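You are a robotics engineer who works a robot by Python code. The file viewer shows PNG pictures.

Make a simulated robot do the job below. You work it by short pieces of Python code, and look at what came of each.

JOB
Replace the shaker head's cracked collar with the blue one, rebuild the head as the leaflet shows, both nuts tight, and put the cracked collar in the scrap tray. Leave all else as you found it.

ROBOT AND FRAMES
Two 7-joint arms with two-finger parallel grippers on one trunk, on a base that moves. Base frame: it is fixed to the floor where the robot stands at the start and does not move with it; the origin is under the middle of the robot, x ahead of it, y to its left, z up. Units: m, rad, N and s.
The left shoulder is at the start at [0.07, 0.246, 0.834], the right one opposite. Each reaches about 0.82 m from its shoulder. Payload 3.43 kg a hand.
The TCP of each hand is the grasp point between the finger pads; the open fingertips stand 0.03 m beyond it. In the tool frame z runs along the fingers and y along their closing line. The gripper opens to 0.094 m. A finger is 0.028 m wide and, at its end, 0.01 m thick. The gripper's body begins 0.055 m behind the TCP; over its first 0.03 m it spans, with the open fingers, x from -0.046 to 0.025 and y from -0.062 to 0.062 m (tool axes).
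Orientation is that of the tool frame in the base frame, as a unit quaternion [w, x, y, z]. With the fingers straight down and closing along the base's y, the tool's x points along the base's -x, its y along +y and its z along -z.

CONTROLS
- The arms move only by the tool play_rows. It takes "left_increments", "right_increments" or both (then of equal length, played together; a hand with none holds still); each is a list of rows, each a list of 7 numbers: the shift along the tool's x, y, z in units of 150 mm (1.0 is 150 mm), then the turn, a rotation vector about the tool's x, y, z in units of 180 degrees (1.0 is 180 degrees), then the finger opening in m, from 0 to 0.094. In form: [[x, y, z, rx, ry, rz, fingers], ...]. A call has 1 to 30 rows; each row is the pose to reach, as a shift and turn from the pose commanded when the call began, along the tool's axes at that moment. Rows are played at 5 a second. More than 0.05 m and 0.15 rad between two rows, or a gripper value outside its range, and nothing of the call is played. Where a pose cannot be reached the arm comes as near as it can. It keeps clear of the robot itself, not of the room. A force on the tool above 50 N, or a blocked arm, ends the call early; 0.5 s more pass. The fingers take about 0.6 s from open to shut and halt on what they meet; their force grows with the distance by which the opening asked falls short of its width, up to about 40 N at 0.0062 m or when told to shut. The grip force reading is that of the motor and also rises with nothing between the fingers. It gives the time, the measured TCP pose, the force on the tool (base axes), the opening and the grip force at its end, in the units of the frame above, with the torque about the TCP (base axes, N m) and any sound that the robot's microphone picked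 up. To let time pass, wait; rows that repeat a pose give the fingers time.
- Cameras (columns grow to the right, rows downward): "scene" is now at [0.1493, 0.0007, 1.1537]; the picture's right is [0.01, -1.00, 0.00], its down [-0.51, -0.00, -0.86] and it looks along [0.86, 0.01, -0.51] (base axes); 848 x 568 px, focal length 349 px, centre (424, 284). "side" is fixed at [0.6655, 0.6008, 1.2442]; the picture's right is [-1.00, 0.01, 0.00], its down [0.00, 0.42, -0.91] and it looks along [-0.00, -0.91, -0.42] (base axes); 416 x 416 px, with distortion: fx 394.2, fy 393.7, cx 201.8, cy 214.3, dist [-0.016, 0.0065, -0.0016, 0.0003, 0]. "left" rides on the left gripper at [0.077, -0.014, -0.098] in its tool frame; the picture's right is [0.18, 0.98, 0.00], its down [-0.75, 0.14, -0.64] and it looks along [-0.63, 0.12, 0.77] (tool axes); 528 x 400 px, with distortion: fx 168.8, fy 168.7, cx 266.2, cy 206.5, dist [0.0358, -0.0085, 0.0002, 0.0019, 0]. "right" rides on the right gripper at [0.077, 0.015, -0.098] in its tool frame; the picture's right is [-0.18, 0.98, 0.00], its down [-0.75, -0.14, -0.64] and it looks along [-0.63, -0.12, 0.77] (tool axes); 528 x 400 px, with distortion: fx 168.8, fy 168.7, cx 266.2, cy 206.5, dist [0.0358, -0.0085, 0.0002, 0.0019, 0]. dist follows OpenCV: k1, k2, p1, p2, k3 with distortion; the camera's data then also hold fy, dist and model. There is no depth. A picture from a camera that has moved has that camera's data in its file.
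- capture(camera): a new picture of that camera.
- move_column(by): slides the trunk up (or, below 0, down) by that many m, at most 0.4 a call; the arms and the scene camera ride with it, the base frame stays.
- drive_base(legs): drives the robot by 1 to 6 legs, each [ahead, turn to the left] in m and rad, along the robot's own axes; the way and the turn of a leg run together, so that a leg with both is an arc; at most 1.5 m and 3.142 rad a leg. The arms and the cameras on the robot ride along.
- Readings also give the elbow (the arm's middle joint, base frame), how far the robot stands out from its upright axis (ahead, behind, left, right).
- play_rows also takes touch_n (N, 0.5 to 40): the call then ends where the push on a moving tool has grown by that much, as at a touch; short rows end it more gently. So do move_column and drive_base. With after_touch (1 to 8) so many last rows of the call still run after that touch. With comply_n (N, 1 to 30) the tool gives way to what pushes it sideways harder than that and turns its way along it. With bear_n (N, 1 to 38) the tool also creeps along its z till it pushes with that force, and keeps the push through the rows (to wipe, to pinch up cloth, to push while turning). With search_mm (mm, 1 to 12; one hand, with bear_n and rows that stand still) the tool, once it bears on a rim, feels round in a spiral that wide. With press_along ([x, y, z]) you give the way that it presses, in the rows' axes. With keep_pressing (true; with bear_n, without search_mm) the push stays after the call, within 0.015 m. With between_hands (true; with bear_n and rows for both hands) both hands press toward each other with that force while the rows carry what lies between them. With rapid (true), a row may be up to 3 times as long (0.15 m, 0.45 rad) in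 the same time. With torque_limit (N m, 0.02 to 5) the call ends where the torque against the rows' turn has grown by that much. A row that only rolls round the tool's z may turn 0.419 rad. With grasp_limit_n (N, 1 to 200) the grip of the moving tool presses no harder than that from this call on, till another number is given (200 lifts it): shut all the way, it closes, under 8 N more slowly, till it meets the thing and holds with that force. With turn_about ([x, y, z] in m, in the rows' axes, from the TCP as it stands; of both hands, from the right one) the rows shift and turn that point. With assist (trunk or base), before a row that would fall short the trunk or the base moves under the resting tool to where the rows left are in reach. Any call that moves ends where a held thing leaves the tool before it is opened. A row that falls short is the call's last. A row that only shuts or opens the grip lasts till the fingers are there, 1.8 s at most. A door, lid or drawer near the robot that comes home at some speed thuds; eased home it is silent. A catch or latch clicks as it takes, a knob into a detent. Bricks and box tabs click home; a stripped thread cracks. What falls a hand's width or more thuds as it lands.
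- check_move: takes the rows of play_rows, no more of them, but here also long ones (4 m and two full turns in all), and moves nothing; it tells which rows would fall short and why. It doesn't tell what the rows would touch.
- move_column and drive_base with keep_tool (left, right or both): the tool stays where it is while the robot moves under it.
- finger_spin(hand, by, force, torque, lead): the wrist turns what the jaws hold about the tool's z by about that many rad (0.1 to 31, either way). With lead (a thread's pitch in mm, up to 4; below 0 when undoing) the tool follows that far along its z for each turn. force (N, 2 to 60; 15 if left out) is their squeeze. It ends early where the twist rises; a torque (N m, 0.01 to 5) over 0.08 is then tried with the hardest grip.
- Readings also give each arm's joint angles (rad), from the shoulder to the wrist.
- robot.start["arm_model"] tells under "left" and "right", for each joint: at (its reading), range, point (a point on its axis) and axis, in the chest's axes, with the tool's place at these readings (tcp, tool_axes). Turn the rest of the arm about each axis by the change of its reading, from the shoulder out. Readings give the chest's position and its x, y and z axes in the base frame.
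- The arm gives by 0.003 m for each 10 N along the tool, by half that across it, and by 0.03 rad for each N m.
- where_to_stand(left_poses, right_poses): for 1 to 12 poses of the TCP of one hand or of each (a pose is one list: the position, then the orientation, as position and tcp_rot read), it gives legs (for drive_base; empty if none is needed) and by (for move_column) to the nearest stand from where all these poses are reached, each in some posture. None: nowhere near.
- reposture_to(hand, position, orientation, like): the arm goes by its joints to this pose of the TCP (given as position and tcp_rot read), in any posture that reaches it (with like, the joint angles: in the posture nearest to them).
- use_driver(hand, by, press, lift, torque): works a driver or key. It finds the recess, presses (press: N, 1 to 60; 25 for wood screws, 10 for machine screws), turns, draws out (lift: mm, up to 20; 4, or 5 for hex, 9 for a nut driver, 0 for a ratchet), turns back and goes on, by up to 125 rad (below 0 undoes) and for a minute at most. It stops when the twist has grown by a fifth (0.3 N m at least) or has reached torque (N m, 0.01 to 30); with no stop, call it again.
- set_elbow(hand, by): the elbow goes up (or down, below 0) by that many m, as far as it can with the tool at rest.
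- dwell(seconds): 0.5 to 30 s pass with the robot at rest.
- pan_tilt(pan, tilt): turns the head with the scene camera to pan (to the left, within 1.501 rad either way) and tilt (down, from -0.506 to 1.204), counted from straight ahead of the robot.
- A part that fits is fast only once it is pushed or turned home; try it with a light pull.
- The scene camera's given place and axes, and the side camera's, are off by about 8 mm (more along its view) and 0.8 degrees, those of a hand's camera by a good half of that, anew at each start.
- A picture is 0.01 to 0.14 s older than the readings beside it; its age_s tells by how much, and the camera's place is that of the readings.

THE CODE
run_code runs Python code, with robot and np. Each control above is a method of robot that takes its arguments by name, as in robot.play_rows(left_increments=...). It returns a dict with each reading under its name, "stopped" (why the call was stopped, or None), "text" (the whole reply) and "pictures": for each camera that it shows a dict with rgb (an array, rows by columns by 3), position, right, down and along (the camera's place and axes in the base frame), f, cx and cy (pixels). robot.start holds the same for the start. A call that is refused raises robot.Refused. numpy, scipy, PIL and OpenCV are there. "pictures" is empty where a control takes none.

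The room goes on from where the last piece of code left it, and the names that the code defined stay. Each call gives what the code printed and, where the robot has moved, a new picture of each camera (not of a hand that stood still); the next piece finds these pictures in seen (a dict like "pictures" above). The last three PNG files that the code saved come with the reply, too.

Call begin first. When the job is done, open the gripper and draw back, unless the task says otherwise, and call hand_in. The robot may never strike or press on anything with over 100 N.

Request:
begin()

```text
The code runs in /workdir/runs/start0.
time: 0.0
left_position: [0.5179, 0.1561, 1.0553]
left_tcp_rot: [0.0, 0.0, 1.0, 0.0]
left_ft_force: [0.1, -0.4, 0.0]
left_moment: [0.0, -0.01, 0.01]
left_finger_gap: 0.0939
left_grasp_force: 0.1
left_joint angles: [2.602, -0.021, 0.421, 0.586, 1.0, -2.777, 1.494]
left_elbow: [0.2441, 0.2302, 1.0707]
right_position: [0.3906, -0.165, 1.0321]
right_tcp_rot: [0.0, -0.001, 1.0, 0.001]
right_ft_force: [0.7, 0.0, -0.4]
right_moment: [0.03, 0.0, 0.02]
right_finger_gap: 0.094
right_grasp_force: 0.0
right_joint angles: [2.96, 0.435, 0.813, 1.436, 0.447, -2.382, 1.569]
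right_elbow: [0.1394, -0.3483, 1.0991]
trunk travel left (down, up): [-0.414, 0.426]
robot x, y, heading: [0.004, 0.0032, -0.002]
stands out: [0.567, 0.272, 0.309, 0.429]
chest position: [0.0005, -0.0007, 0.8338]
chest axes: [[1.0, 0.0, -0.0001], [0.0, 1.0, 0.0], [0.0001, 0.0, 1.0]]
head pan, tilt: [0.007, 0.538]
at 0 s; pictures: scene, right, left, side
```

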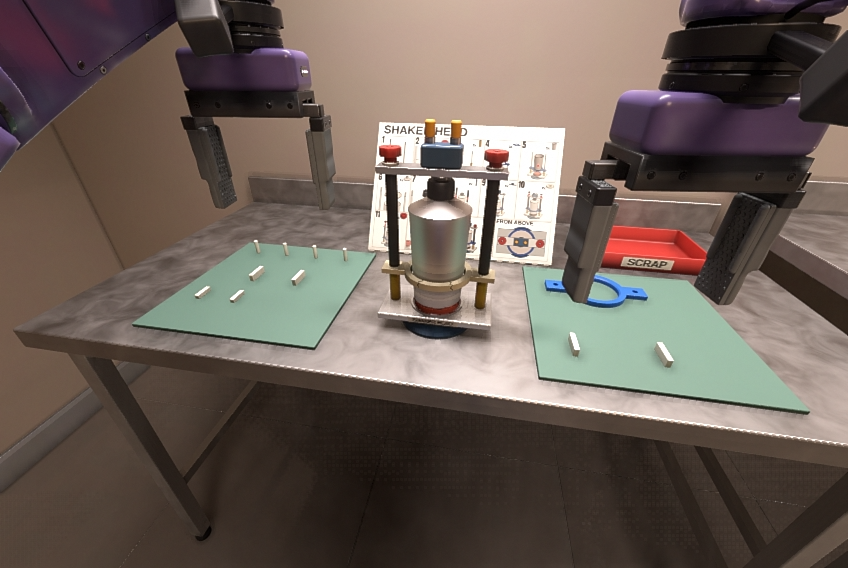

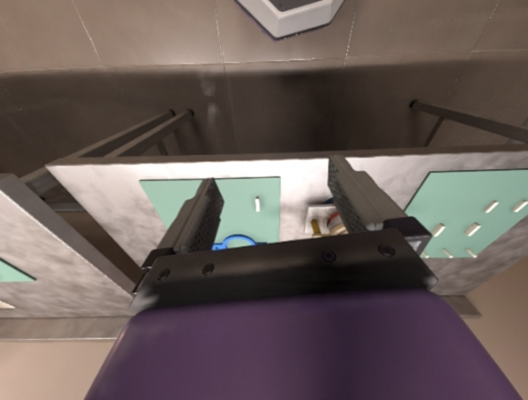

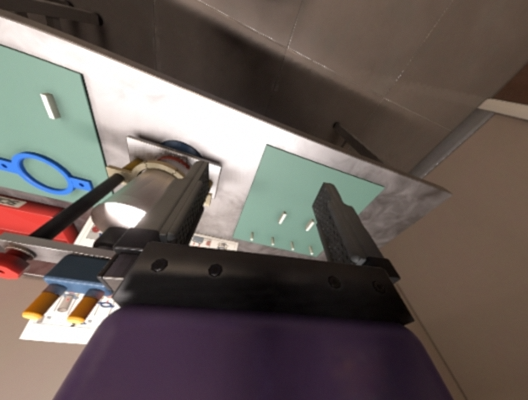

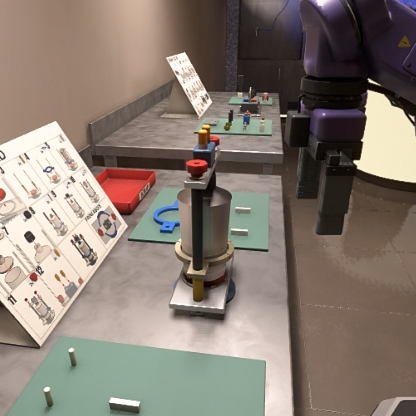

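```python
from PIL import Image
import os
print(os.getcwd(), os.listdir('.'))
print(robot.start.keys())
p=robot.start['pictures']
for k,v in p.items(): print(k,{a:(b if a!='rgb' else b.shape) for a,b in v.items()})
def crop(im,box,s,name):
    I=Image.fromarray(im).crop(box); I=I.resize((int(I.width*s),int(I.height*s)),Image.LANCZOS); I.save(name)
crop(p['scene']['rgb'],(350,105,590,345),4,'a.png')
crop(p['side']['rgb'],(0,100,280,350),4,'b.png')
print(robot.start['arm_model'])
```

```text
/workdir/runs/start0 ['now.json', '.link', '.new', '.mark', '.shown', 'printed.txt', 'pics']
dict_keys(['stopped', 'text', 'time', 'left_position', 'left_tcp_rot', 'left_ft_force', 'left_moment', 'left_finger_gap', 'left_grasp_force', 'left_joint angles', 'left_elbow', 'right_position', 'right_tcp_rot', 'right_ft_force', 'right_moment', 'right_finger_gap', 'right_grasp_force', 'right_joint angles', 'right_elbow', 'trunk travel left (down, up)', 'robot x, y, heading', 'stands out', 'chest position', 'chest axes', 'head pan, tilt', 'pictures', 'arm_model'])
scene {'position': array([1.4930e-01, 7.0000e-04, 1.1537e+00]), 'right': array([ 0.0077, -1.    ,  0.    ]), 'down': array([-0.5119, -0.0039, -0.859 ]), 'along': array([ 0.859 ,  0.0066, -0.5119]), 'f': 348.8, 'cx': 424.0, 'cy': 284.0, 'age_s': 0.118, 'rgb': (568, 848, 3)}
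right {'position': array([ 0.3159, -0.1505,  1.1297]), 'right': array([0.1823, 0.9833, 0.0018]), 'down': array([ 0.7533, -0.1409,  0.6423]), 'along': array([ 0.6318, -0.1157, -0.7664]), 'f': 168.8, 'cx': 266.2, 'cy': 206.5, 'fy': 168.7, 'dist': array([ 0.0358, -0.0085,  0.0002,  0.0019,  0.    ]), 'model': 'radial', 'age_s': 0.116, 'rgb': (400, 528, 3)}
left {'position': array([0.4416, 0.1418, 1.1534]), 'right': array([-0.1833,  0.983 ,  0.0012]), 'down': array([0.7524, 0.1396, 0.6438]), 'along': array([ 0.6327,  0.1189, -0.7652]), 'f': 168.8, 'cx': 266.2, 'cy': 206.5, 'fy': 168.7, 'dist': array([ 0.0358, -0.0085,  0.0002,  0.0019,  0.    ]), 'model': 'radial', 'age_s': 0.116, 'rgb': (400, 528, 3)}
side {'position': array([0.6655, 0.6008, 1.2442]), 'right': array([-1.    ,  0.0052,  0.    ]), 'down': array([ 0.0022,  0.424 , -0.9056]), 'along': array([-0.0047, -0.9056, -0.424 ]), 'f': 394.2, 'cx': 201.8, 'cy': 214.3, 'fy': 393.7, 'dist': array([-0.016 ,  0.0065, -0.0016,  0.0003,  0.    ]), 'model': 'radial', 'age_s': 0.12, 'rgb': (416, 416, 3)}
{'left': {'at': [2.60194, -0.02147, 0.41993, 0.58556, 0.99938, -2.77682, 1.49313], 'range': [[-1.15192, 2.96706], [-0.40143, 2.56563], [-2.56563, 2.56563], [0.03491, 2.51327], [-2.86234, 2.86234], [-2.86234, 2.86234], [-3.00197, 3.00197]], 'point': [[0.0699, 0.1771, 0.0001], [0.0699, 0.2463, 0.0001], [0.1145, 0.2444, 0.0746], [0.2417, 0.228, 0.2343], [0.3228, 0.2117, 0.3084], [0.518, 0.1564, 0.4111], [0.5181, 0.1564, 0.3561]], 'axis': [[0.0, -1.0, 0.0], [-0.858, 0.0, 0.5137], [-0.5136, 0.0215, -0.8578], [0.3599, 0.9129, -0.1926], [-0.8585, 0.2432, -0.4514], [-0.864, -0.0671, 0.499], [-0.0013, -0.0001, 1.0]], 'slides': [False, False, False, False, False, False, False], 'tcp': [0.5183, 0.1564, 0.2211], 'tool_axes': [[-1.0, 0.0002,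 -0.0013], [0.0002, 1.0, 0.0001], [0.0013, 0.0001, -1.0]]}, 'right': {'at': [2.96008, 0.43494, 0.81297, 1.43623, 0.44715, -2.38185, 1.56923], 'range': [[-1.15192, 2.96706], [-0.40143, 2.56563], [-2.56563, 2.56563], [0.03491, 2.51327], [-2.86234, 2.86234], [-2.86234, 2.86234], [-3.00197, 3.00197]], 'point': [[0.0699, -0.177, 0.0001], [0.0699, -0.2462, 0.0001], [0.0841, -0.2829, 0.0776], [0.139, -0.3487, 0.2636], [0.2208, -0.2999, 0.3207], [0.3906, -0.1643, 0.3878], [0.3906, -0.1642, 0.3328]], 'axis': [[0.0, -1.0, 0.0], [0.9836, 0.0, -0.1804], [0.1636, -0.4214, 0.892], [-0.6621, 0.6234, 0.4159], [0.7467, 0.5962, 0.295], [0.8665, 0.0009, -0.4992], [0.0011, 0.0012, -1.0]], 'slides': [False, False, False, False, False, False, False], 'tcp': [0.3908, -0.1641, 0.1978], 'tool_axes': [[-1.0, -0.0019, -0.0011], [-0.0019, 1.0, 0.0012], [0.0011, 0.0012, -1.0]]}}
at 0 s; pictures: a.png, b.png
```

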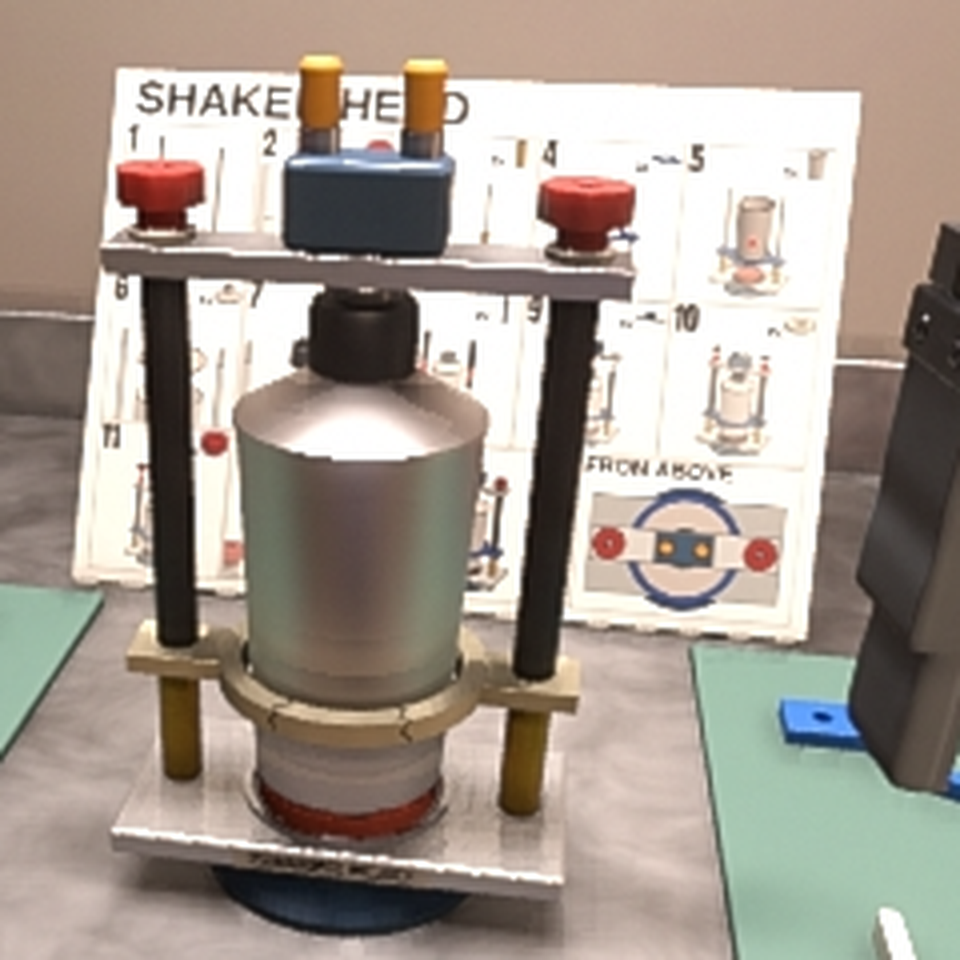

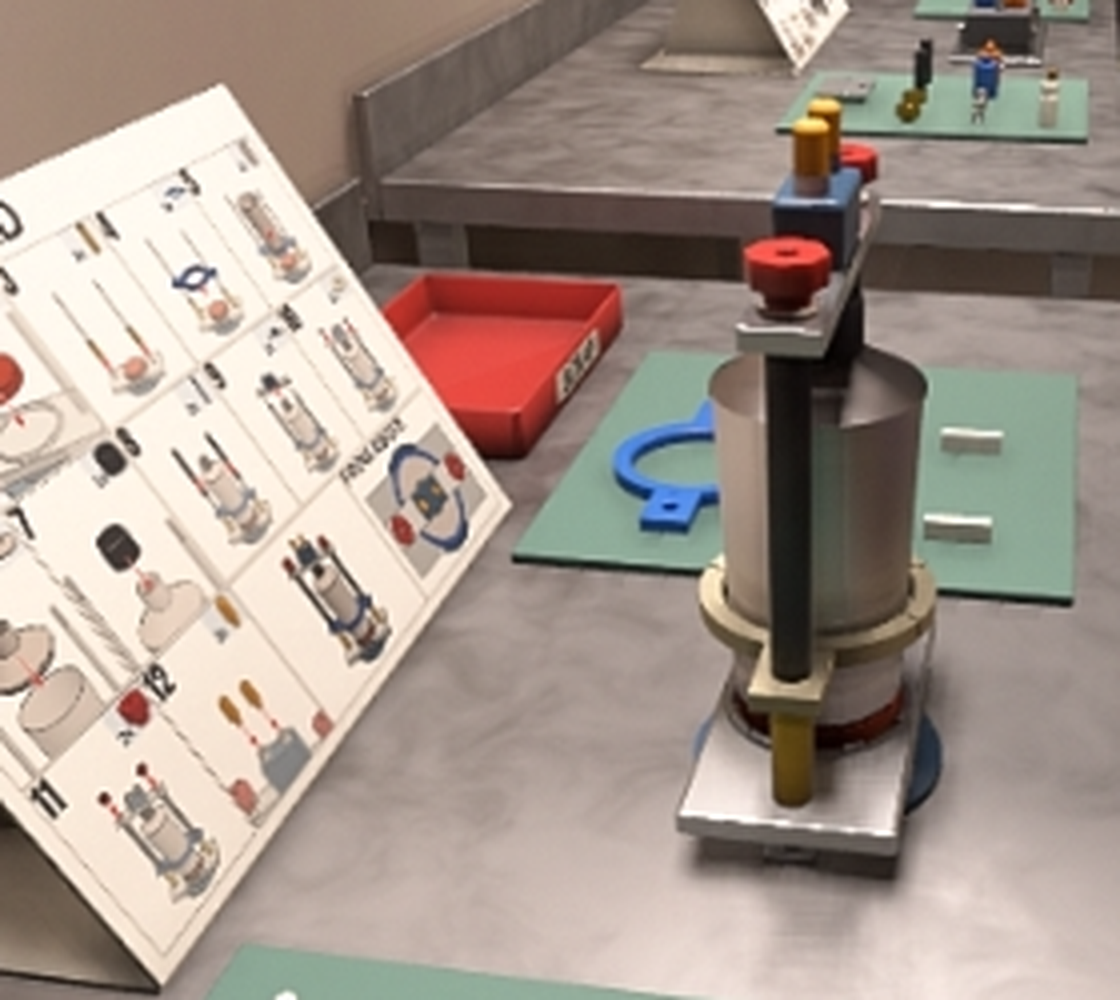

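```python
import time, cv2, json, pickle
src = r'''
import numpy as np, cv2, time
from PIL import Image, ImageDraw
from scipy.spatial.transform import Rotation as Rot
np.set_printoptions(precision=4, suppress=True, linewidth=160)
def crop(im,box,s,name,grid=0):
    if isinstance(im,dict): im=im['rgb']
    I=Image.fromarray(im).crop(box); I=I.resize((int(I.width*s),int(I.height*s)),Image.BICUBIC)
    if grid:
        d=ImageDraw.Draw(I)
        for u in range((box[0]//grid+1)*grid,box[2],grid):
            x=(u-box[0]+0.5)*s; d.line([(x,0),(x,8)],fill=(255,255,0)); d.text((x+2,8),str(u),fill=(255,255,0))
        for v in range((box[1]//grid+1)*grid,box[3],grid):
            y=(v-box[1]+0.5)*s; d.line([(0,y),(8,y)],fill=(255,255,0)); d.text((10,y-5),str(v),fill=(255,255,0))
    if name: I.save(name)
    return I
def Kd(c):
    K=np.array([[c['f'],0,c['cx']],[0,c.get('fy',c['f']),c['cy']],[0,0,1.]]); return K,np.array(c.get('dist',np.zeros(5)),float)
def Rc(c): return np.stack([c['right'],c['down'],c['along']],1)
def ray(c,uv):
    K,d=Kd(c)
    n=cv2.undistortPointsIter(np.array([[uv]],float),K,d,None,None,(3,50,1e-9))[0,0]
    v=Rc(c)@np.array([n[0],n[1],1]); return np.array(c['position']),v/np.linalg.norm(v)
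def proj(c,P):
    K,d=Kd(c); P=np.atleast_2d(np.array(P,float)); q=(P-c['position'])@Rc(c)
    return cv2.projectPoints(q,np.zeros(3),np.zeros(3),K,d)[0][:,0]
def onz(c,uv,z):
    o,v=ray(c,uv); return o+v*(z-o[2])/v[2]
def onplane(c,uv,p,n):
    o,v=ray(c,uv); return o+v*np.dot(np.array(p)-o,n)/np.dot(v,n)
def tri(obs):
    A=np.zeros((3,3));b=np.zeros(3);rs=[ray(c,uv) for c,uv in obs]
    for o,v in rs:
        M=np.eye(3)-np.outer(v,v);A+=M;b+=M@o
    P=np.linalg.solve(A,b)
    return P,[round(float(np.linalg.norm(np.cross(P-o,v))),4) for o,v in rs]
def q2R(q): return Rot.from_quat([q[1],q[2],q[3],q[0]]).as_matrix()
def R2q(R):
    x,y,z,w=Rot.from_matrix(R).as_quat(); return [w,x,y,z]
'''
open('h1.py','w').write(src); exec(src)
P0=robot.start['pictures']
sc,sd=P0['scene'],P0['side']
def A(x,y): return (350+x/4-.5,105+y/4-.5)
def B(x,y): return (x/4-.5,100+y/4-.5)
for n,a,b in [('Lnut',A(161,165),B(787,251)),('Rnut',A(587,184),B(850,152)),('Lpin',A(321,61),B(812,123)),('Rpin',A(426,64),B(824,103)),('plate FL',A(112,828),B(895,838)),('Lbush base',A(182,773),B(793,797)),('bluehole',(552,285),B(670,507)),('mat',(523,267),B(514,556)),('mat',(539,378),B(1072,599)),('leafTL',A(116,69),B(-500,0)),('leafTR',A(861,92),B(224,84)),('leafBR',A(806,640),B(513,505)),('leafBL',A(73,582),B(160,988))]:
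    print(n,*tri([(sc,a),(sd,b)]))
```

```text
Lnut [0.6706 0.0527 1.0701] [0.0006, 0.0006]
Rnut [ 0.6436 -0.0927  1.0693] [0.0013, 0.0013]
Lpin [ 0.6613 -0.0031  1.104 ] [0.0003, 0.0003]
Rpin [ 0.6562 -0.0378  1.1039] [0.0005, 0.0005]
plate FL [0.6246 0.0788 0.8216] [0.0048, 0.0048]
Lbush base [0.6669 0.0529 0.8222] [0.0054, 0.0054]
bluehole [ 0.743  -0.2498  0.8065] [0.0073, 0.0073]
mat [ 0.8337 -0.2146  0.7952] [0.0044, 0.0044]
mat [ 0.5101 -0.1631  0.7922] [0.0075, 0.0075]
leafTL [1.0561 0.1114 1.1149] [0.054, 0.054]
leafTR [ 0.9952 -0.3056  1.0565] [0.0008, 0.0008]
leafBR [ 0.845  -0.2796  0.7959] [0.0045, 0.0045]
leafBL [0.9121 0.1396 0.7982] [0.0045, 0.0045]
at 0 s; pictures: none, as the robot has not moved
```

```python
src2 = r'''
ST={}
LOG=[]
def upd(r):
    for k,v in r.items():
        if k not in('pictures','text'): ST[k]=v
    LOG.append(r.get('text'))
    return r
def pose(h): return np.array(ST[h+'_position'],float), q2R(ST[h+'_tcp_rot'])
def Rz(a): return Rot.from_euler('z',a,degrees=True).as_matrix()
def Ry(a): return Rot.from_euler('y',a,degrees=True).as_matrix()
def Rx(a): return Rot.from_euler('x',a,degrees=True).as_matrix()
RD=np.diag([-1.,1,-1])
def down(yaw=0,pitch=0):
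    # pitch>0: fingers point forward (away from robot)
    return Rz(yaw)@Ry(-pitch)@RD
def brief(h):
    p,R=pose(h)
    print(h,'p',p,'z',R[:,2].round(3),'y',R[:,1].round(3),'F',ST[h+'_ft_force'],'M',ST[h+'_moment'],'gap',ST[h+'_finger_gap'],'gf',ST[h+'_grasp_force'],'stop:',ST.get('stopped'))
def cap(c):
    r=robot.capture(camera=c); upd(r); return r['pictures'][c]
'''
open('h2.py','w').write(src2); exec(src2)
upd(robot.start)
print(onz(P0['right'],(275,38),0.05),onz(P0['right'],(275,38),0.2))
for uv in [(17,335),(424,391),(847,445),(250,205)]: print(onz(sc,uv,0.79))
r=upd(robot.pan_tilt(pan=0.0,tilt=1.2)); print(r['text']); 
c=cap('scene'); Image.fromarray(c['rgb']).save('a.png')
r=upd(robot.pan_tilt(pan=0.0,tilt=0.3))
c0=cap('scene'); crop(c0,(340,190,590,430),4,'b.png',20)
```

```text
[ 0.244  -0.0964  0.05  ] [ 0.254  -0.1039  0.2   ]
[0.5915 0.6698 0.79  ]
[0.4786 0.0032 0.79  ]
[ 0.4024 -0.4829  0.79  ]
[1.2623 0.581  0.79  ]
time: 1.4
left_position: [0.5179, 0.1561, 1.0553]
left_tcp_rot: [0.0, 0.0, 1.0, 0.0]
left_ft_force: [1.0, -0.3, 0.6]
left_moment: [-0.02, 0.02, 0.01]
left_finger_gap: 0.0939
left_grasp_force: 0.1
left_joint angles: [2.602, -0.021, 0.421, 0.586, 1.0, -2.777, 1.494]
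left_elbow: [0.2441, 0.2302, 1.0707]
right_position: [0.3906, -0.1649, 1.0321]
right_tcp_rot: [0.0, -0.001, 1.0, 0.001]
right_ft_force: [0.3, -0.4, 0.0]
right_moment: [0.03, -0.01, 0.01]
right_finger_gap: 0.094
right_grasp_force: 0.0
right_joint angles: [2.96, 0.435, 0.813, 1.436, 0.447, -2.382, 1.569]
right_elbow: [0.1394, -0.3483, 1.0991]
trunk travel left (down, up): [-0.414, 0.426]
robot x, y, heading: [0.004, 0.0032, -0.002]
stands out: [0.567, 0.272, 0.309, 0.429]
chest position: [0.0005, -0.0007, 0.8338]
chest axes: [[1.0, 0.0, -0.0001], [0.0, 1.0, 0.0], [0.0001, 0.0, 1.0]]
head pan, tilt: [-0.002, 1.199]
at 3 s; pictures: scene, side, a.png, b.png
```

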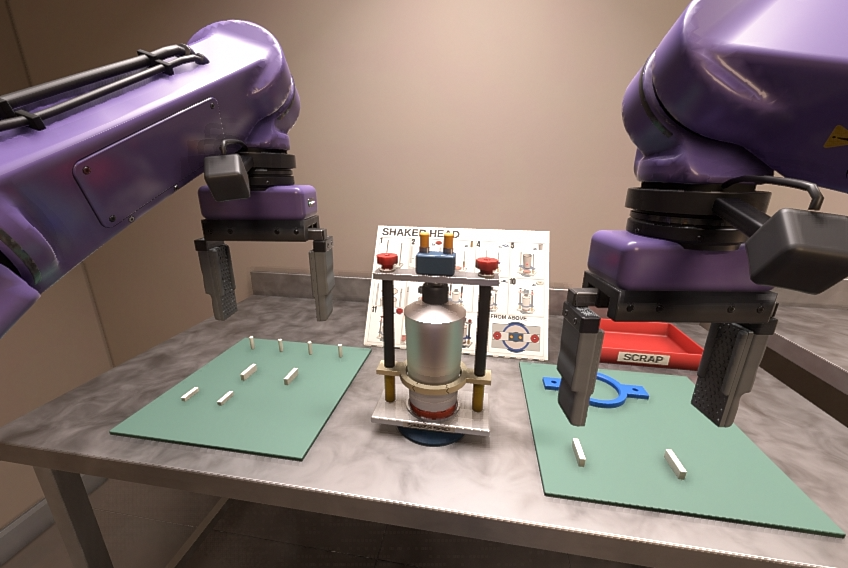

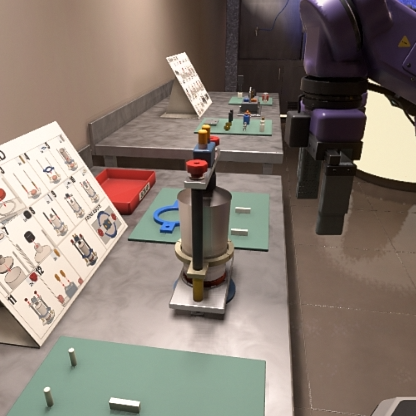

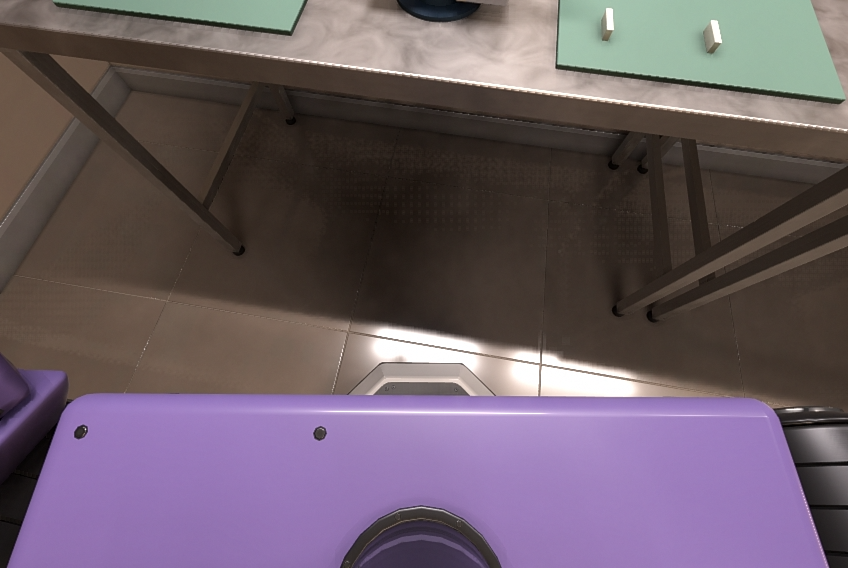

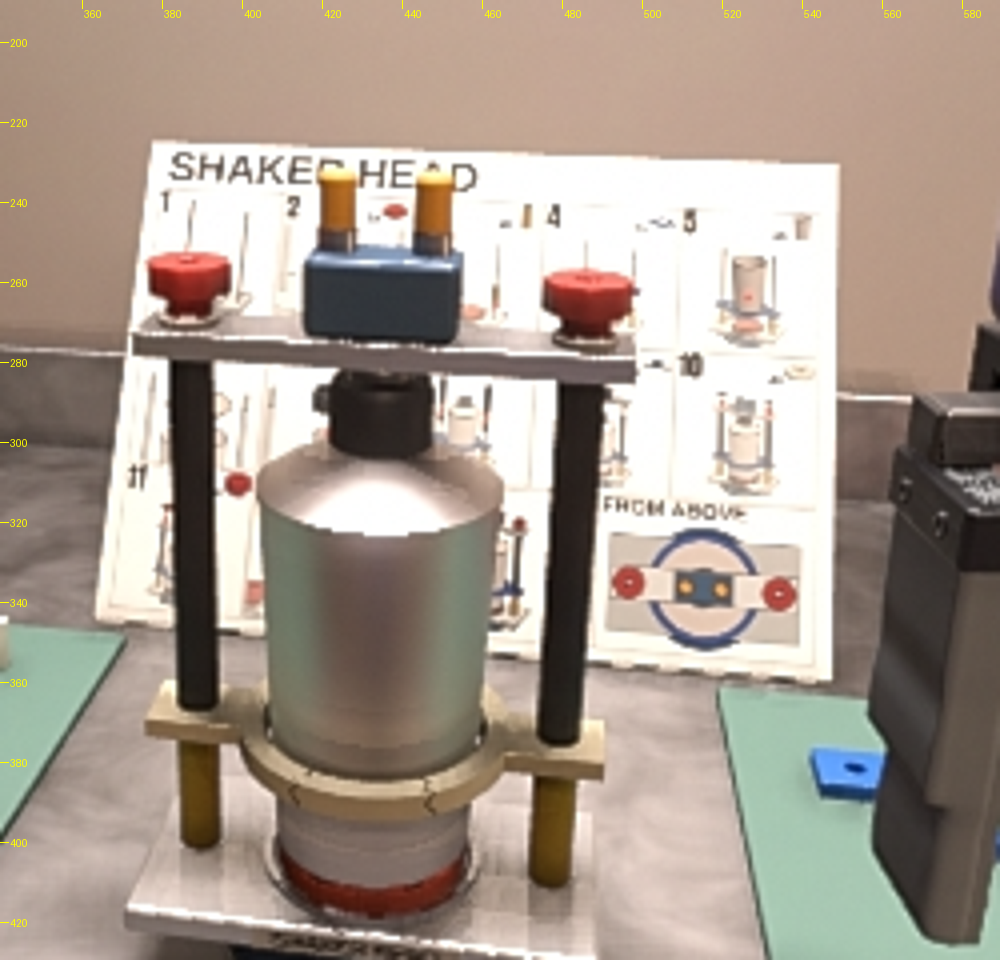

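```python
src3 = r'''
AM=robot.start['arm_model']
def fk(h,q,pts=False):
    m=AM[h]; R=np.eye(3); t=np.zeros(3); P=[];Ax=[]
    for i in range(7):
        a=np.array(m['axis'][i]); a=a/np.linalg.norm(a); p=np.array(m['point'][i])
        P.append(R@p+t); Ax.append(R@a)
        Ri=Rot.from_rotvec(a*(q[i]-m['at'][i])).as_matrix()
        t=t+R@(p-Ri@p); R=R@Ri
    tp=R@np.array(m['tcp'])+t; TR=R@np.array(m['tool_axes']).T
    return (tp,TR,np.array(P),np.array(Ax)) if pts else (tp,TR)
def chest():
    return np.array(ST['chest position']), np.array(ST['chest axes']).T
def ik(h,p,R,q0,ch=None,it=150,marg=0.05):
    cp,cR=ch if ch else chest()
    p=cR.T@(np.array(p)-cp); R=cR.T@R
    rg=np.array(AM[h]['range']); q=np.array(q0,float); mid=rg.mean(1); half=(rg[:,1]-rg[:,0])/2
    for k in range(it):
        tp,TR,P,Ax=fk(h,q,True)
        e=np.r_[p-tp,0.3*Rot.from_matrix(R@TR.T).as_rotvec()]
        J=np.vstack([np.cross(Ax,tp-P).T,0.3*Ax.T])
        Ji=J.T@np.linalg.inv(J@J.T+1e-4*np.eye(6))
        dq=Ji@e
        if k<it-15: dq+=(np.eye(7)-Ji@J)@(-0.15*((q-mid)/half)**5)
        n=np.abs(dq).max()
        if n>0.3: dq*=0.3/n
        q=np.clip(q+dq,rg[:,0]+marg,rg[:,1]-marg)
    return q,float(np.linalg.norm(e)),float(np.min(np.minimum(q-rg[:,0],rg[:,1]-q)))
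def mkrows(h,wps,g=None,step=0.03,rstep=0.12,start=None):
    # wps: list of (p,R[,gap]); straight segments from the current pose
    p0,R0=start if start else pose(h)
    rows=[];pa,Ra=p0,R0
    g=GR[h] if g is None else g
    for w in wps:
        pb=np.array(w[0],float); Rb=Ra if w[1] is None else w[1]
        if len(w)>2: g=w[2]
        rv=Rot.from_matrix(Ra.T@Rb).as_rotvec()
        n=max(1,int(np.ceil(max(np.linalg.norm(pb-pa)/step,np.linalg.norm(rv)/rstep)-1e-9)))
        for i in range(1,n+1):
            p=pa+(pb-pa)*i/n; R=Ra@Rot.from_rotvec(rv*i/n).as_matrix()
            rows.append((p,R,g))
        pa,Ra=pb,Rb
    return rows
def rel(rows,p0,R0):
    return [[*map(float,R0.T@(p-p0)/0.15),*map(float,Rot.from_matrix(R0.T@R).as_rotvec()/np.pi),float(g)] for p,R,g in rows]
GR={'left':0.094,'right':0.094}
def chk(h,wps):
    p0,R0=pose(h); rows=mkrows(h,wps,step=0.1,rstep=0.4)
    r=robot.check_move(**{h+'_increments':rel(rows,p0,R0)}); return r['text']
'''
open('h3.py','w').write(src3); exec(src3)
for h in('left','right'):
    tp,TR=fk(h,ST[h+'_joint angles']); cp,cR=chest(); print(cR@tp+cp,pose(h)[0])
r=upd(robot.move_column(by=0.30)); print(r['text'])
r=upd(robot.pan_tilt(pan=0.0,tilt=0.75))
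```

```text
[0.5187 0.1556 1.0551] [0.5179 0.1561 1.0553]
[ 0.3914 -0.1649  1.0316] [ 0.3906 -0.165   1.0321]
time: 7.0
left_position: [0.5189, 0.1563, 1.3551]
left_tcp_rot: [-0.001, 0.0, 1.0, 0.0]
left_ft_force: [-0.4, 0.7, 0.1]
left_moment: [0.0, -0.02, 0.02]
left_finger_gap: 0.0939
left_grasp_force: 0.1
left_joint angles: [2.599, -0.023, 0.419, 0.579, 1.007, -2.786, 1.501]
left_elbow: [0.2422, 0.2259, 1.3674]
right_position: [0.3914, -0.1636, 1.3318]
right_tcp_rot: [0.0, -0.001, 1.0, 0.001]
right_ft_force: [0.3, 1.1, -0.5]
right_moment: [-0.01, 0.02, 0.0]
right_finger_gap: 0.094
right_grasp_force: 0.0
right_joint angles: [2.958, 0.436, 0.815, 1.438, 0.445, -2.381, 1.571]
right_elbow: [0.1379, -0.349, 1.3956]
trunk travel left (down, up): [-0.714, 0.126]
robot x, y, heading: [0.004, 0.0032, -0.002]
stands out: [0.567, 0.272, 0.309, 0.429]
chest position: [-0.0001, 0.0003, 1.1332]
chest axes: [[1.0, 0.0, -0.0003], [0.0, 1.0, 0.0001], [0.0003, -0.0001, 1.0]]
head pan, tilt: [-0.002, 0.3]
at 8 s; pictures: scene, right, left, side
```

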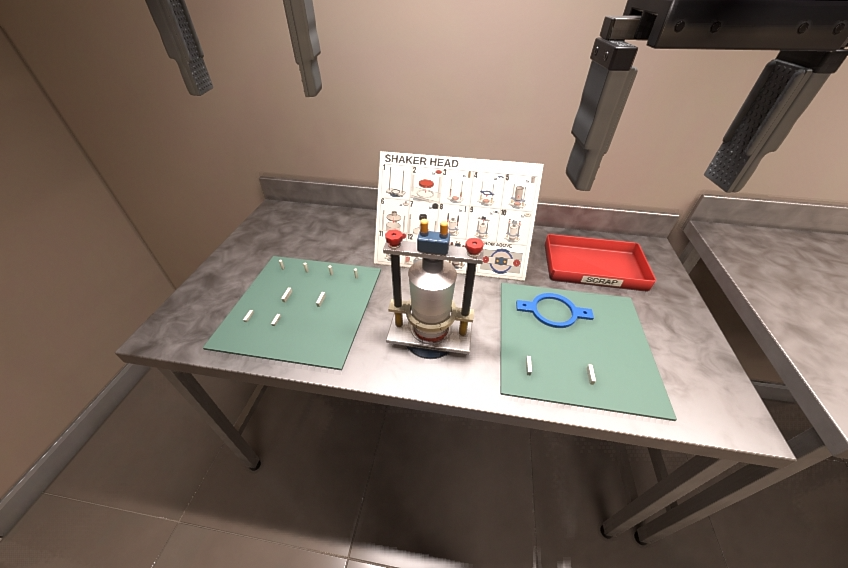

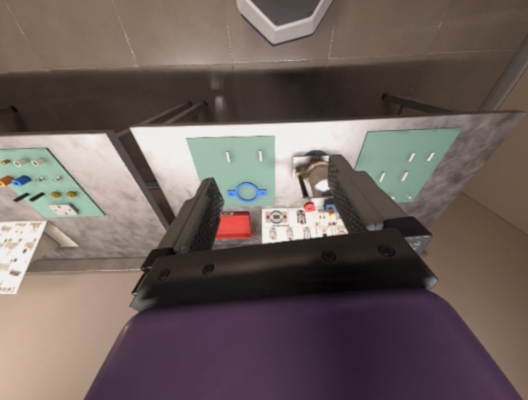

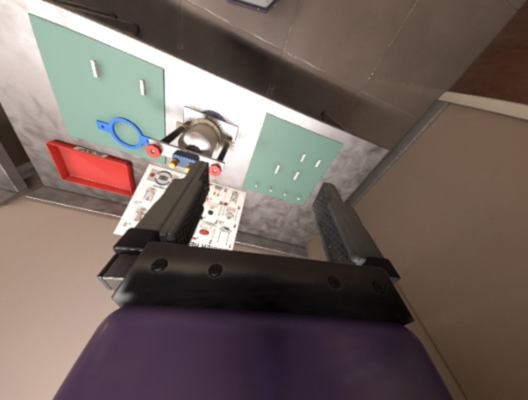

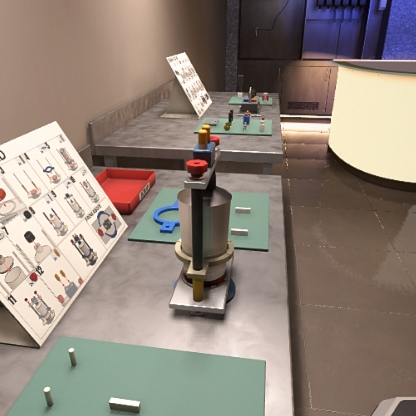

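```python
s1=seen['scene']
print({k:v for k,v in s1.items() if k!='rgb'})
crop(s1,(190,230,400,380),5,'a.png',20)
crop(s1,(480,220,700,430),4.5,'b.png',20)
crop(s1,(365,140,555,290),5.5,'c.png',20)
for n,uv in [('tFL',(116,353)),('tFR',(795,459)),('mL1',(206,348)),('mL2',(341,366)),('mL3',(381,267)),('mL4',(275,256)),('mR1',(501,393)),('mR2',(675,418)),('mR3',(628,296)),('mR4',(502,283))]: print(n,onz(s1,uv,0.792))
print(tri([(sc,(17,335)),(s1,(116,353))]),tri([(sc,(316,347)),(s1,(341,366))]),tri([(sc,(539,378)),(s1,(501,393))]),tri([(sc,(809,411)),(s1,(675,418))]))
```

```text
{'position': array([ 0.1408, -0.0002,  1.4332]), 'right': array([-0.0017, -1.    ,  0.    ]), 'down': array([-0.681 ,  0.0012, -0.7323]), 'along': array([ 0.7323, -0.0012, -0.681 ]), 'f': 348.8, 'cx': 424.0, 'cy': 284.0, 'age_s': 0.133}
tFL [0.6059 0.6846 0.792 ]
tFR [ 0.3786 -0.6511  0.792 ]
mL1 [0.6192 0.4905 0.792 ]
mL2 [0.5711 0.178  0.792 ]
mL3 [0.9016 0.121  0.792 ]
mL4 [0.9525 0.4387 0.792 ]
mR1 [ 0.5066 -0.1564  0.792 ]
mR2 [ 0.4536 -0.4802  0.792 ]
mR3 [ 0.7835 -0.5323  0.792 ]
mR4 [ 0.8339 -0.2125  0.792 ]
(array([0.6233, 0.7141, 0.7654]), [0.0021, 0.0021]) (array([0.5838, 0.1817, 0.7739]), [0.0014, 0.0014]) (array([ 0.5116, -0.16  ,  0.7821]), [0.0014, 0.0014]) (array([ 0.4524, -0.4832,  0.7896]), [0.0026, 0.0026])
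at 8 s; pictures: a.png, b.png, c.png
```

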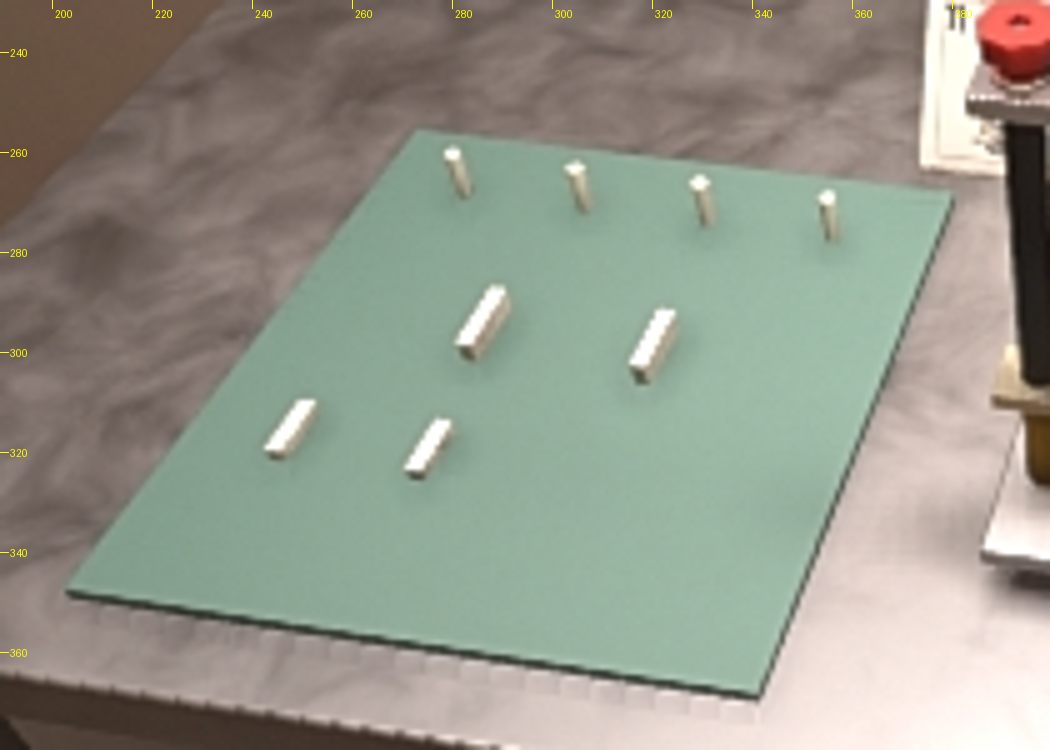

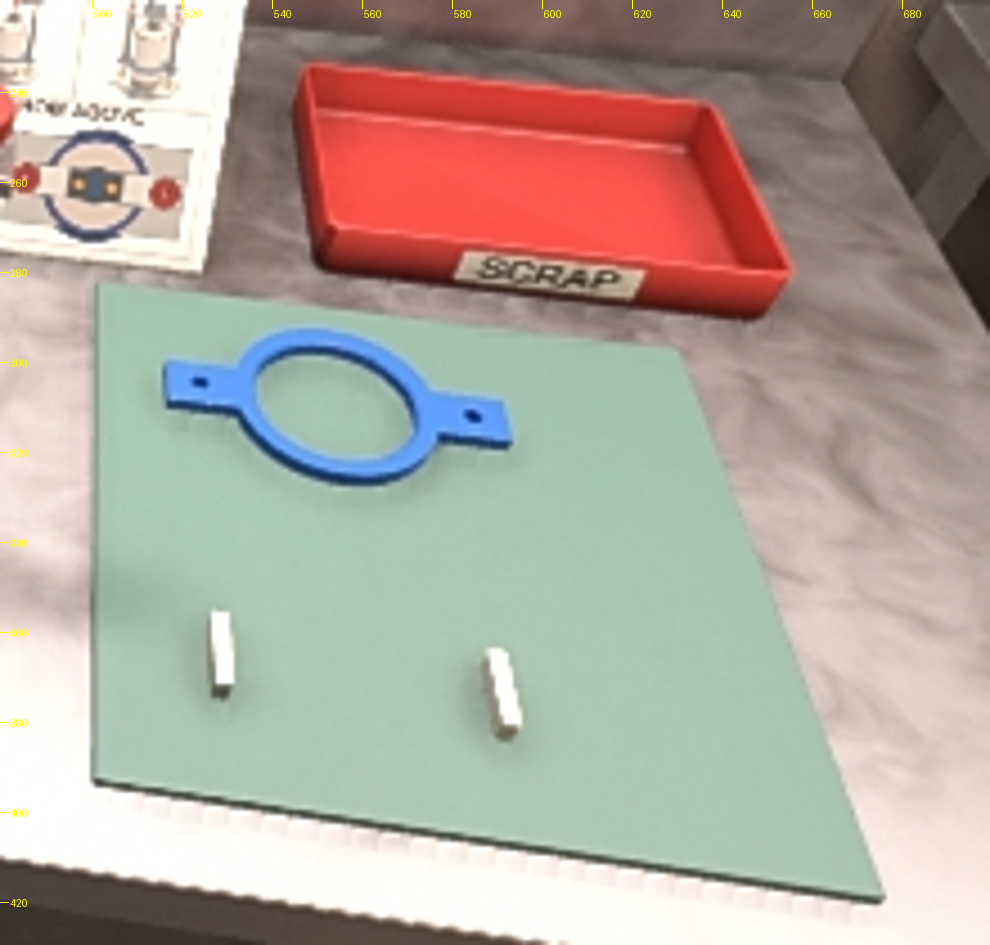

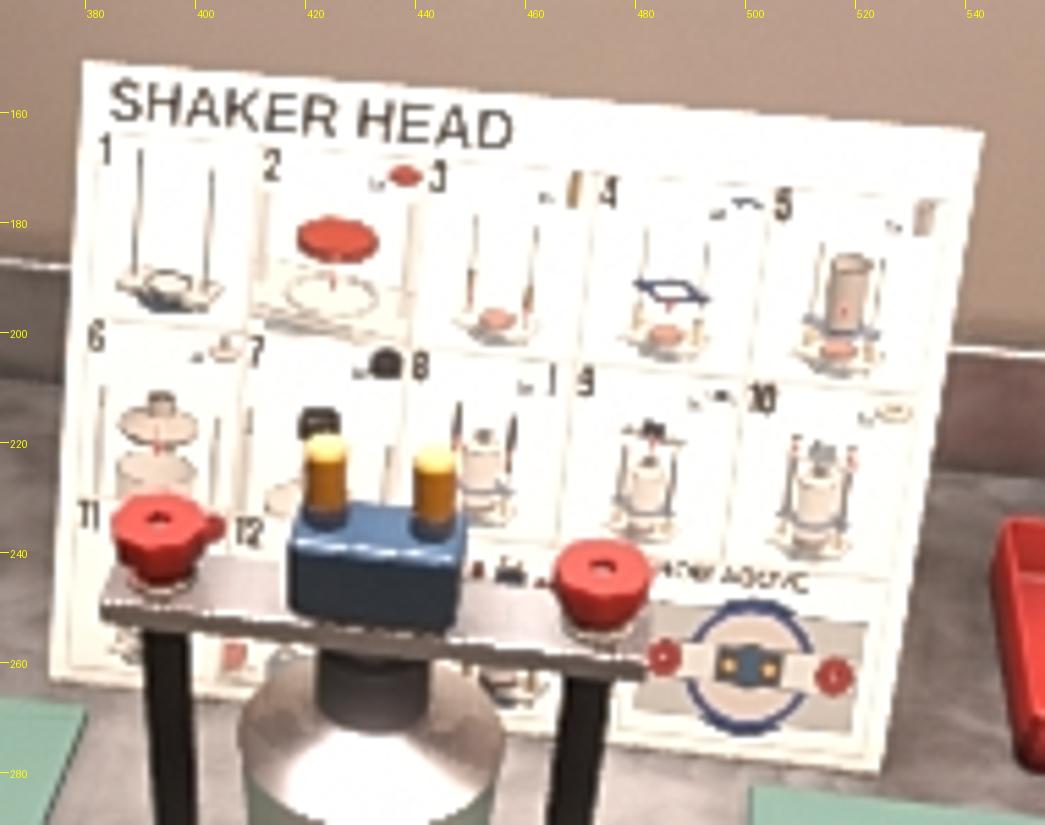

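```python
r=upd(robot.drive_base(legs=[[0,0.218],[0.224,0],[0,-0.378]])); print(r['text'])
```

```text
time: 12.4
left_position: [0.7585, 0.1135, 1.3543]
left_tcp_rot: [0.0, 0.084, 0.996, 0.001]
left_ft_force: [0.2, 0.5, 0.4]
left_moment: [0.03, 0.03, 0.01]
left_finger_gap: 0.0939
left_grasp_force: 0.0
left_joint angles: [2.597, -0.024, 0.419, 0.576, 1.016, -2.794, 1.508]
left_elbow: [0.4964, 0.2309, 1.3675]
right_position: [0.5789, -0.1798, 1.3314]
right_tcp_rot: [0.0, 0.083, 0.997, 0.001]
right_ft_force: [0.1, -0.3, 0.1]
right_moment: [-0.01, -0.01, 0.01]
right_finger_gap: 0.094
right_grasp_force: 0.0
right_joint angles: [2.96, 0.435, 0.812, 1.436, 0.449, -2.384, 1.569]
right_elbow: [0.2996, -0.3212, 1.3976]
trunk travel left (down, up): [-0.714, 0.126]
robot x, y, heading: [0.2214, 0.0518, -0.163]
stands out: [0.567, 0.272, 0.309, 0.43]
chest position: [0.2205, 0.0465, 1.1327]
chest axes: [[0.9859, -0.1671, -0.0003], [0.1671, 0.9859, 0.0007], [0.0002, -0.0007, 1.0]]
head pan, tilt: [-0.002, 0.749]
at 12 s; pictures: scene, right, left, side
```

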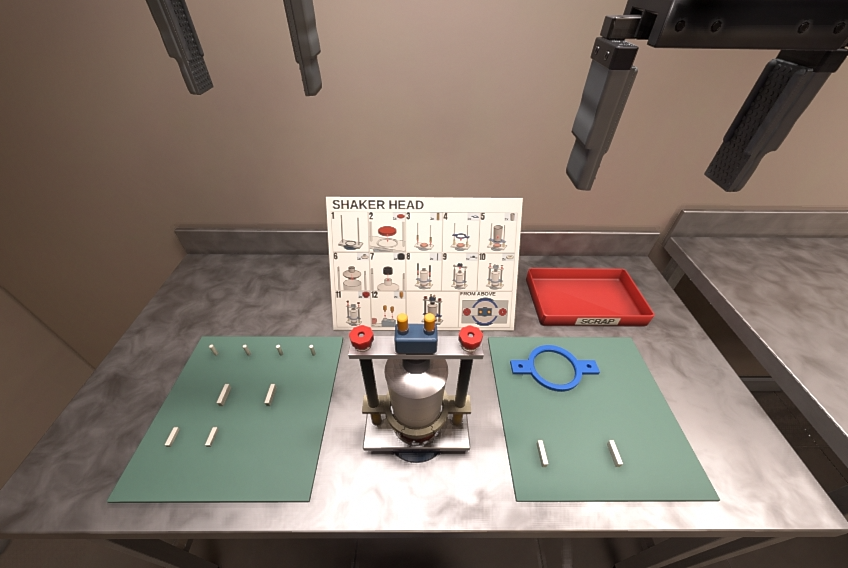

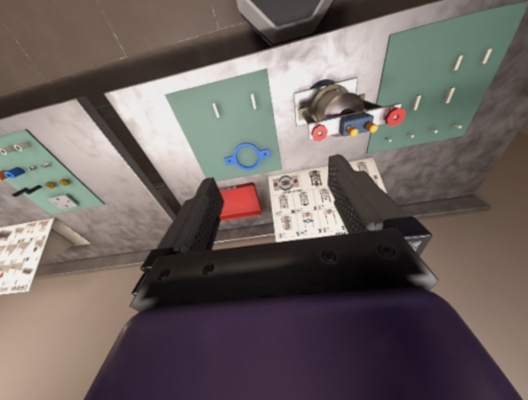

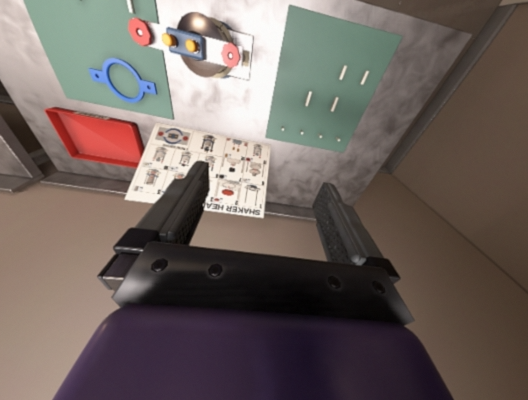

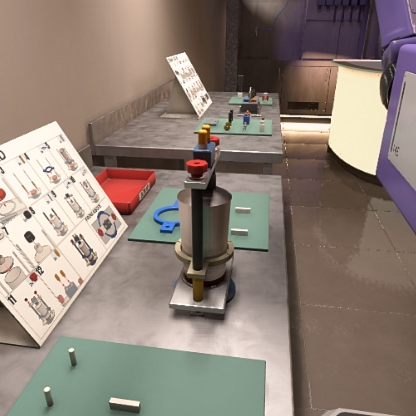

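```python
s2=seen['scene']; L2=seen['left']; R2=seen['right']
cs=[]
for n,a,b in [('TL',(380,152),(326,197)),('TR',(543,163),(522,198)),('BR',(524,279.5),(516,330)),('BL',(374,263),(333,330))]:
    P,e=tri([(s1,a),(s2,b)]); print(n,P,e); cs.append(P)
LF=np.array(cs)
def rect(c,quad,W,H):
    uu,vv=np.meshgrid(np.linspace(0,1,W),np.linspace(0,1,H))
    P=quad[0]+uu[...,None]*(quad[1]-quad[0])+vv[...,None]*(quad[3]-quad[0])
    K,d=Kd(c); q=(P.reshape(-1,3)-c['position'])@Rc(c)
    x=q[:,0]/q[:,2];y=q[:,1]/q[:,2];r2=x*x+y*y;f=1+d[0]*r2+d[1]*r2*r2
    xd=x*f+2*d[2]*x*y+d[3]*(r2+2*x*x);yd=y*f+d[2]*(r2+2*y*y)+2*d[3]*x*y
    mx=(K[0,0]*xd+K[0,2]).reshape(H,W).astype('f4');my=(K[1,1]*yd+K[1,2]).reshape(H,W).astype('f4')
    return cv2.remap(c['rgb'],mx,my,cv2.INTER_CUBIC)
upd(robot.pan_tilt(pan=-0.55,tilt=0.2))
s3=cap('scene')
Image.fromarray(rect(s3,LF,1400,1000)).save('a.png')
```

```text
TL [1.0737 0.1177 1.0527] [0.0006, 0.0006]
TR [ 0.9898 -0.3     1.0577] [0.0013, 0.0013]
BR [ 0.8293 -0.2695  0.8101] [0.002, 0.002]
BL [0.9113 0.1429 0.7989] [0.0016, 0.0016]
at 14 s; pictures: scene, side, a.png
```

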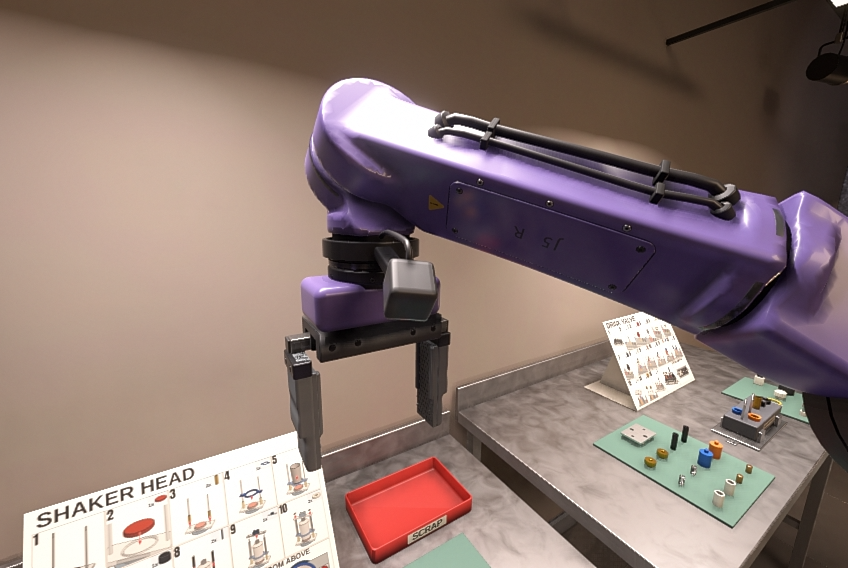

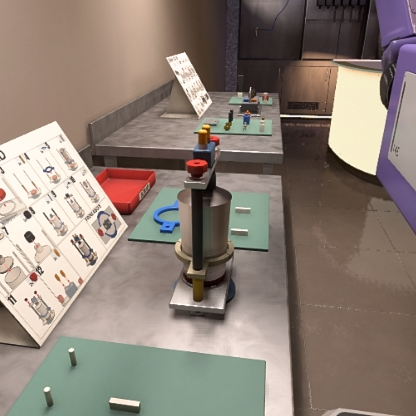

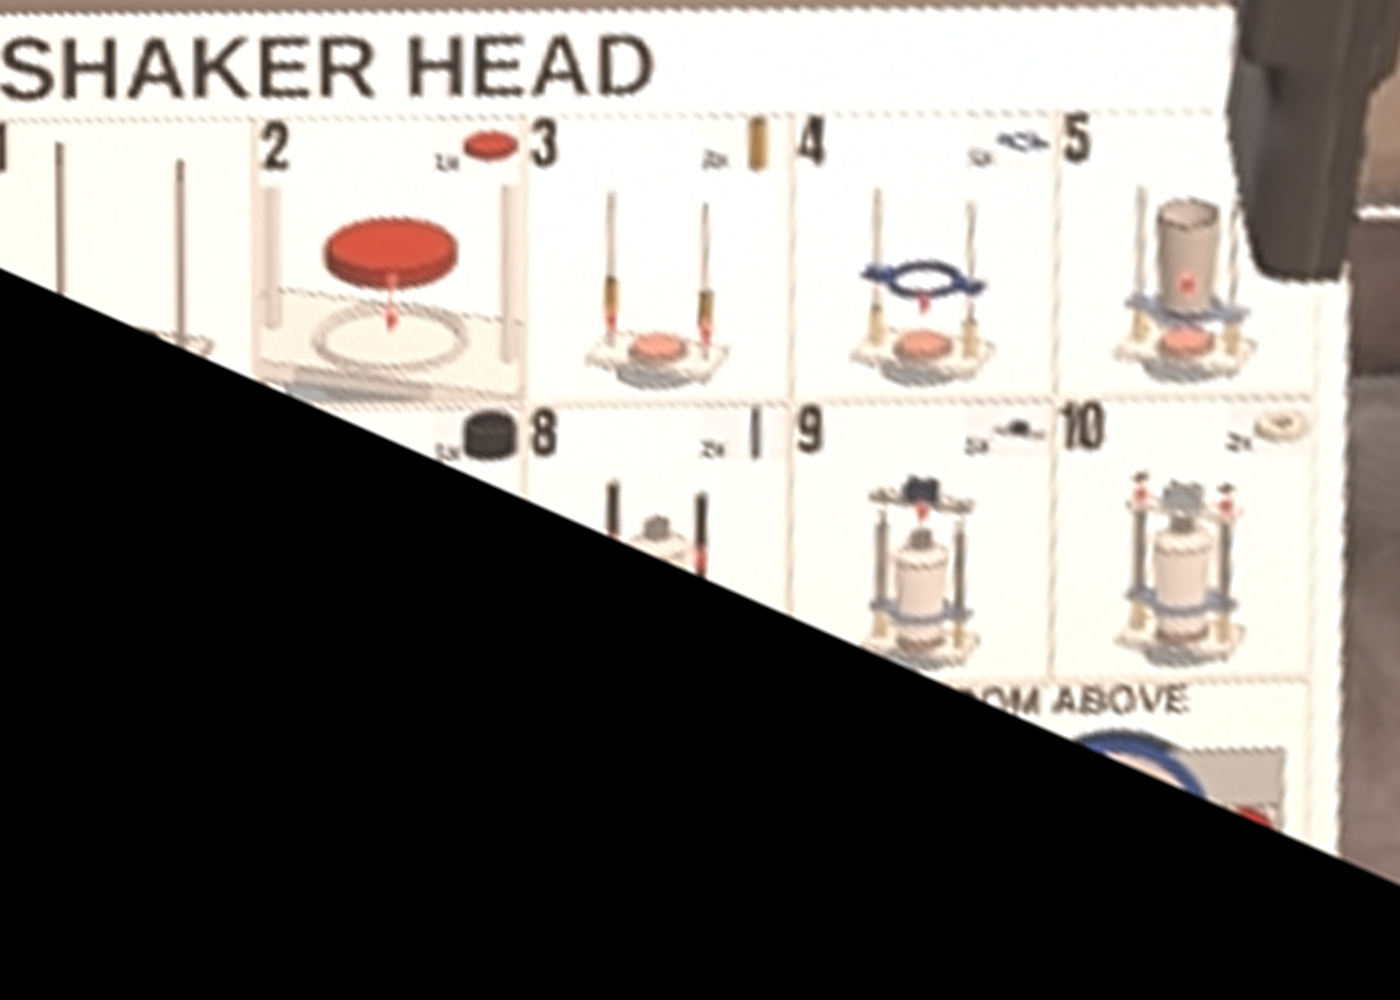

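```python
upd(robot.pan_tilt(pan=-0.5,tilt=0.55))
s4=cap('scene')
LFe=LF+np.array([[0,0.02,0],[0,0,0],[0,0,0],[0,0.02,0]])
Image.fromarray(rect(s4,LFe,1400,1000)).save('a.png')
upd(robot.pan_tilt(pan=0.0,tilt=0.9))
s5=cap('scene')
crop(s5,(335,240,500,420),6,'b.png',20)
```

```text
at 16 s; pictures: scene, side, a.png, b.png
```

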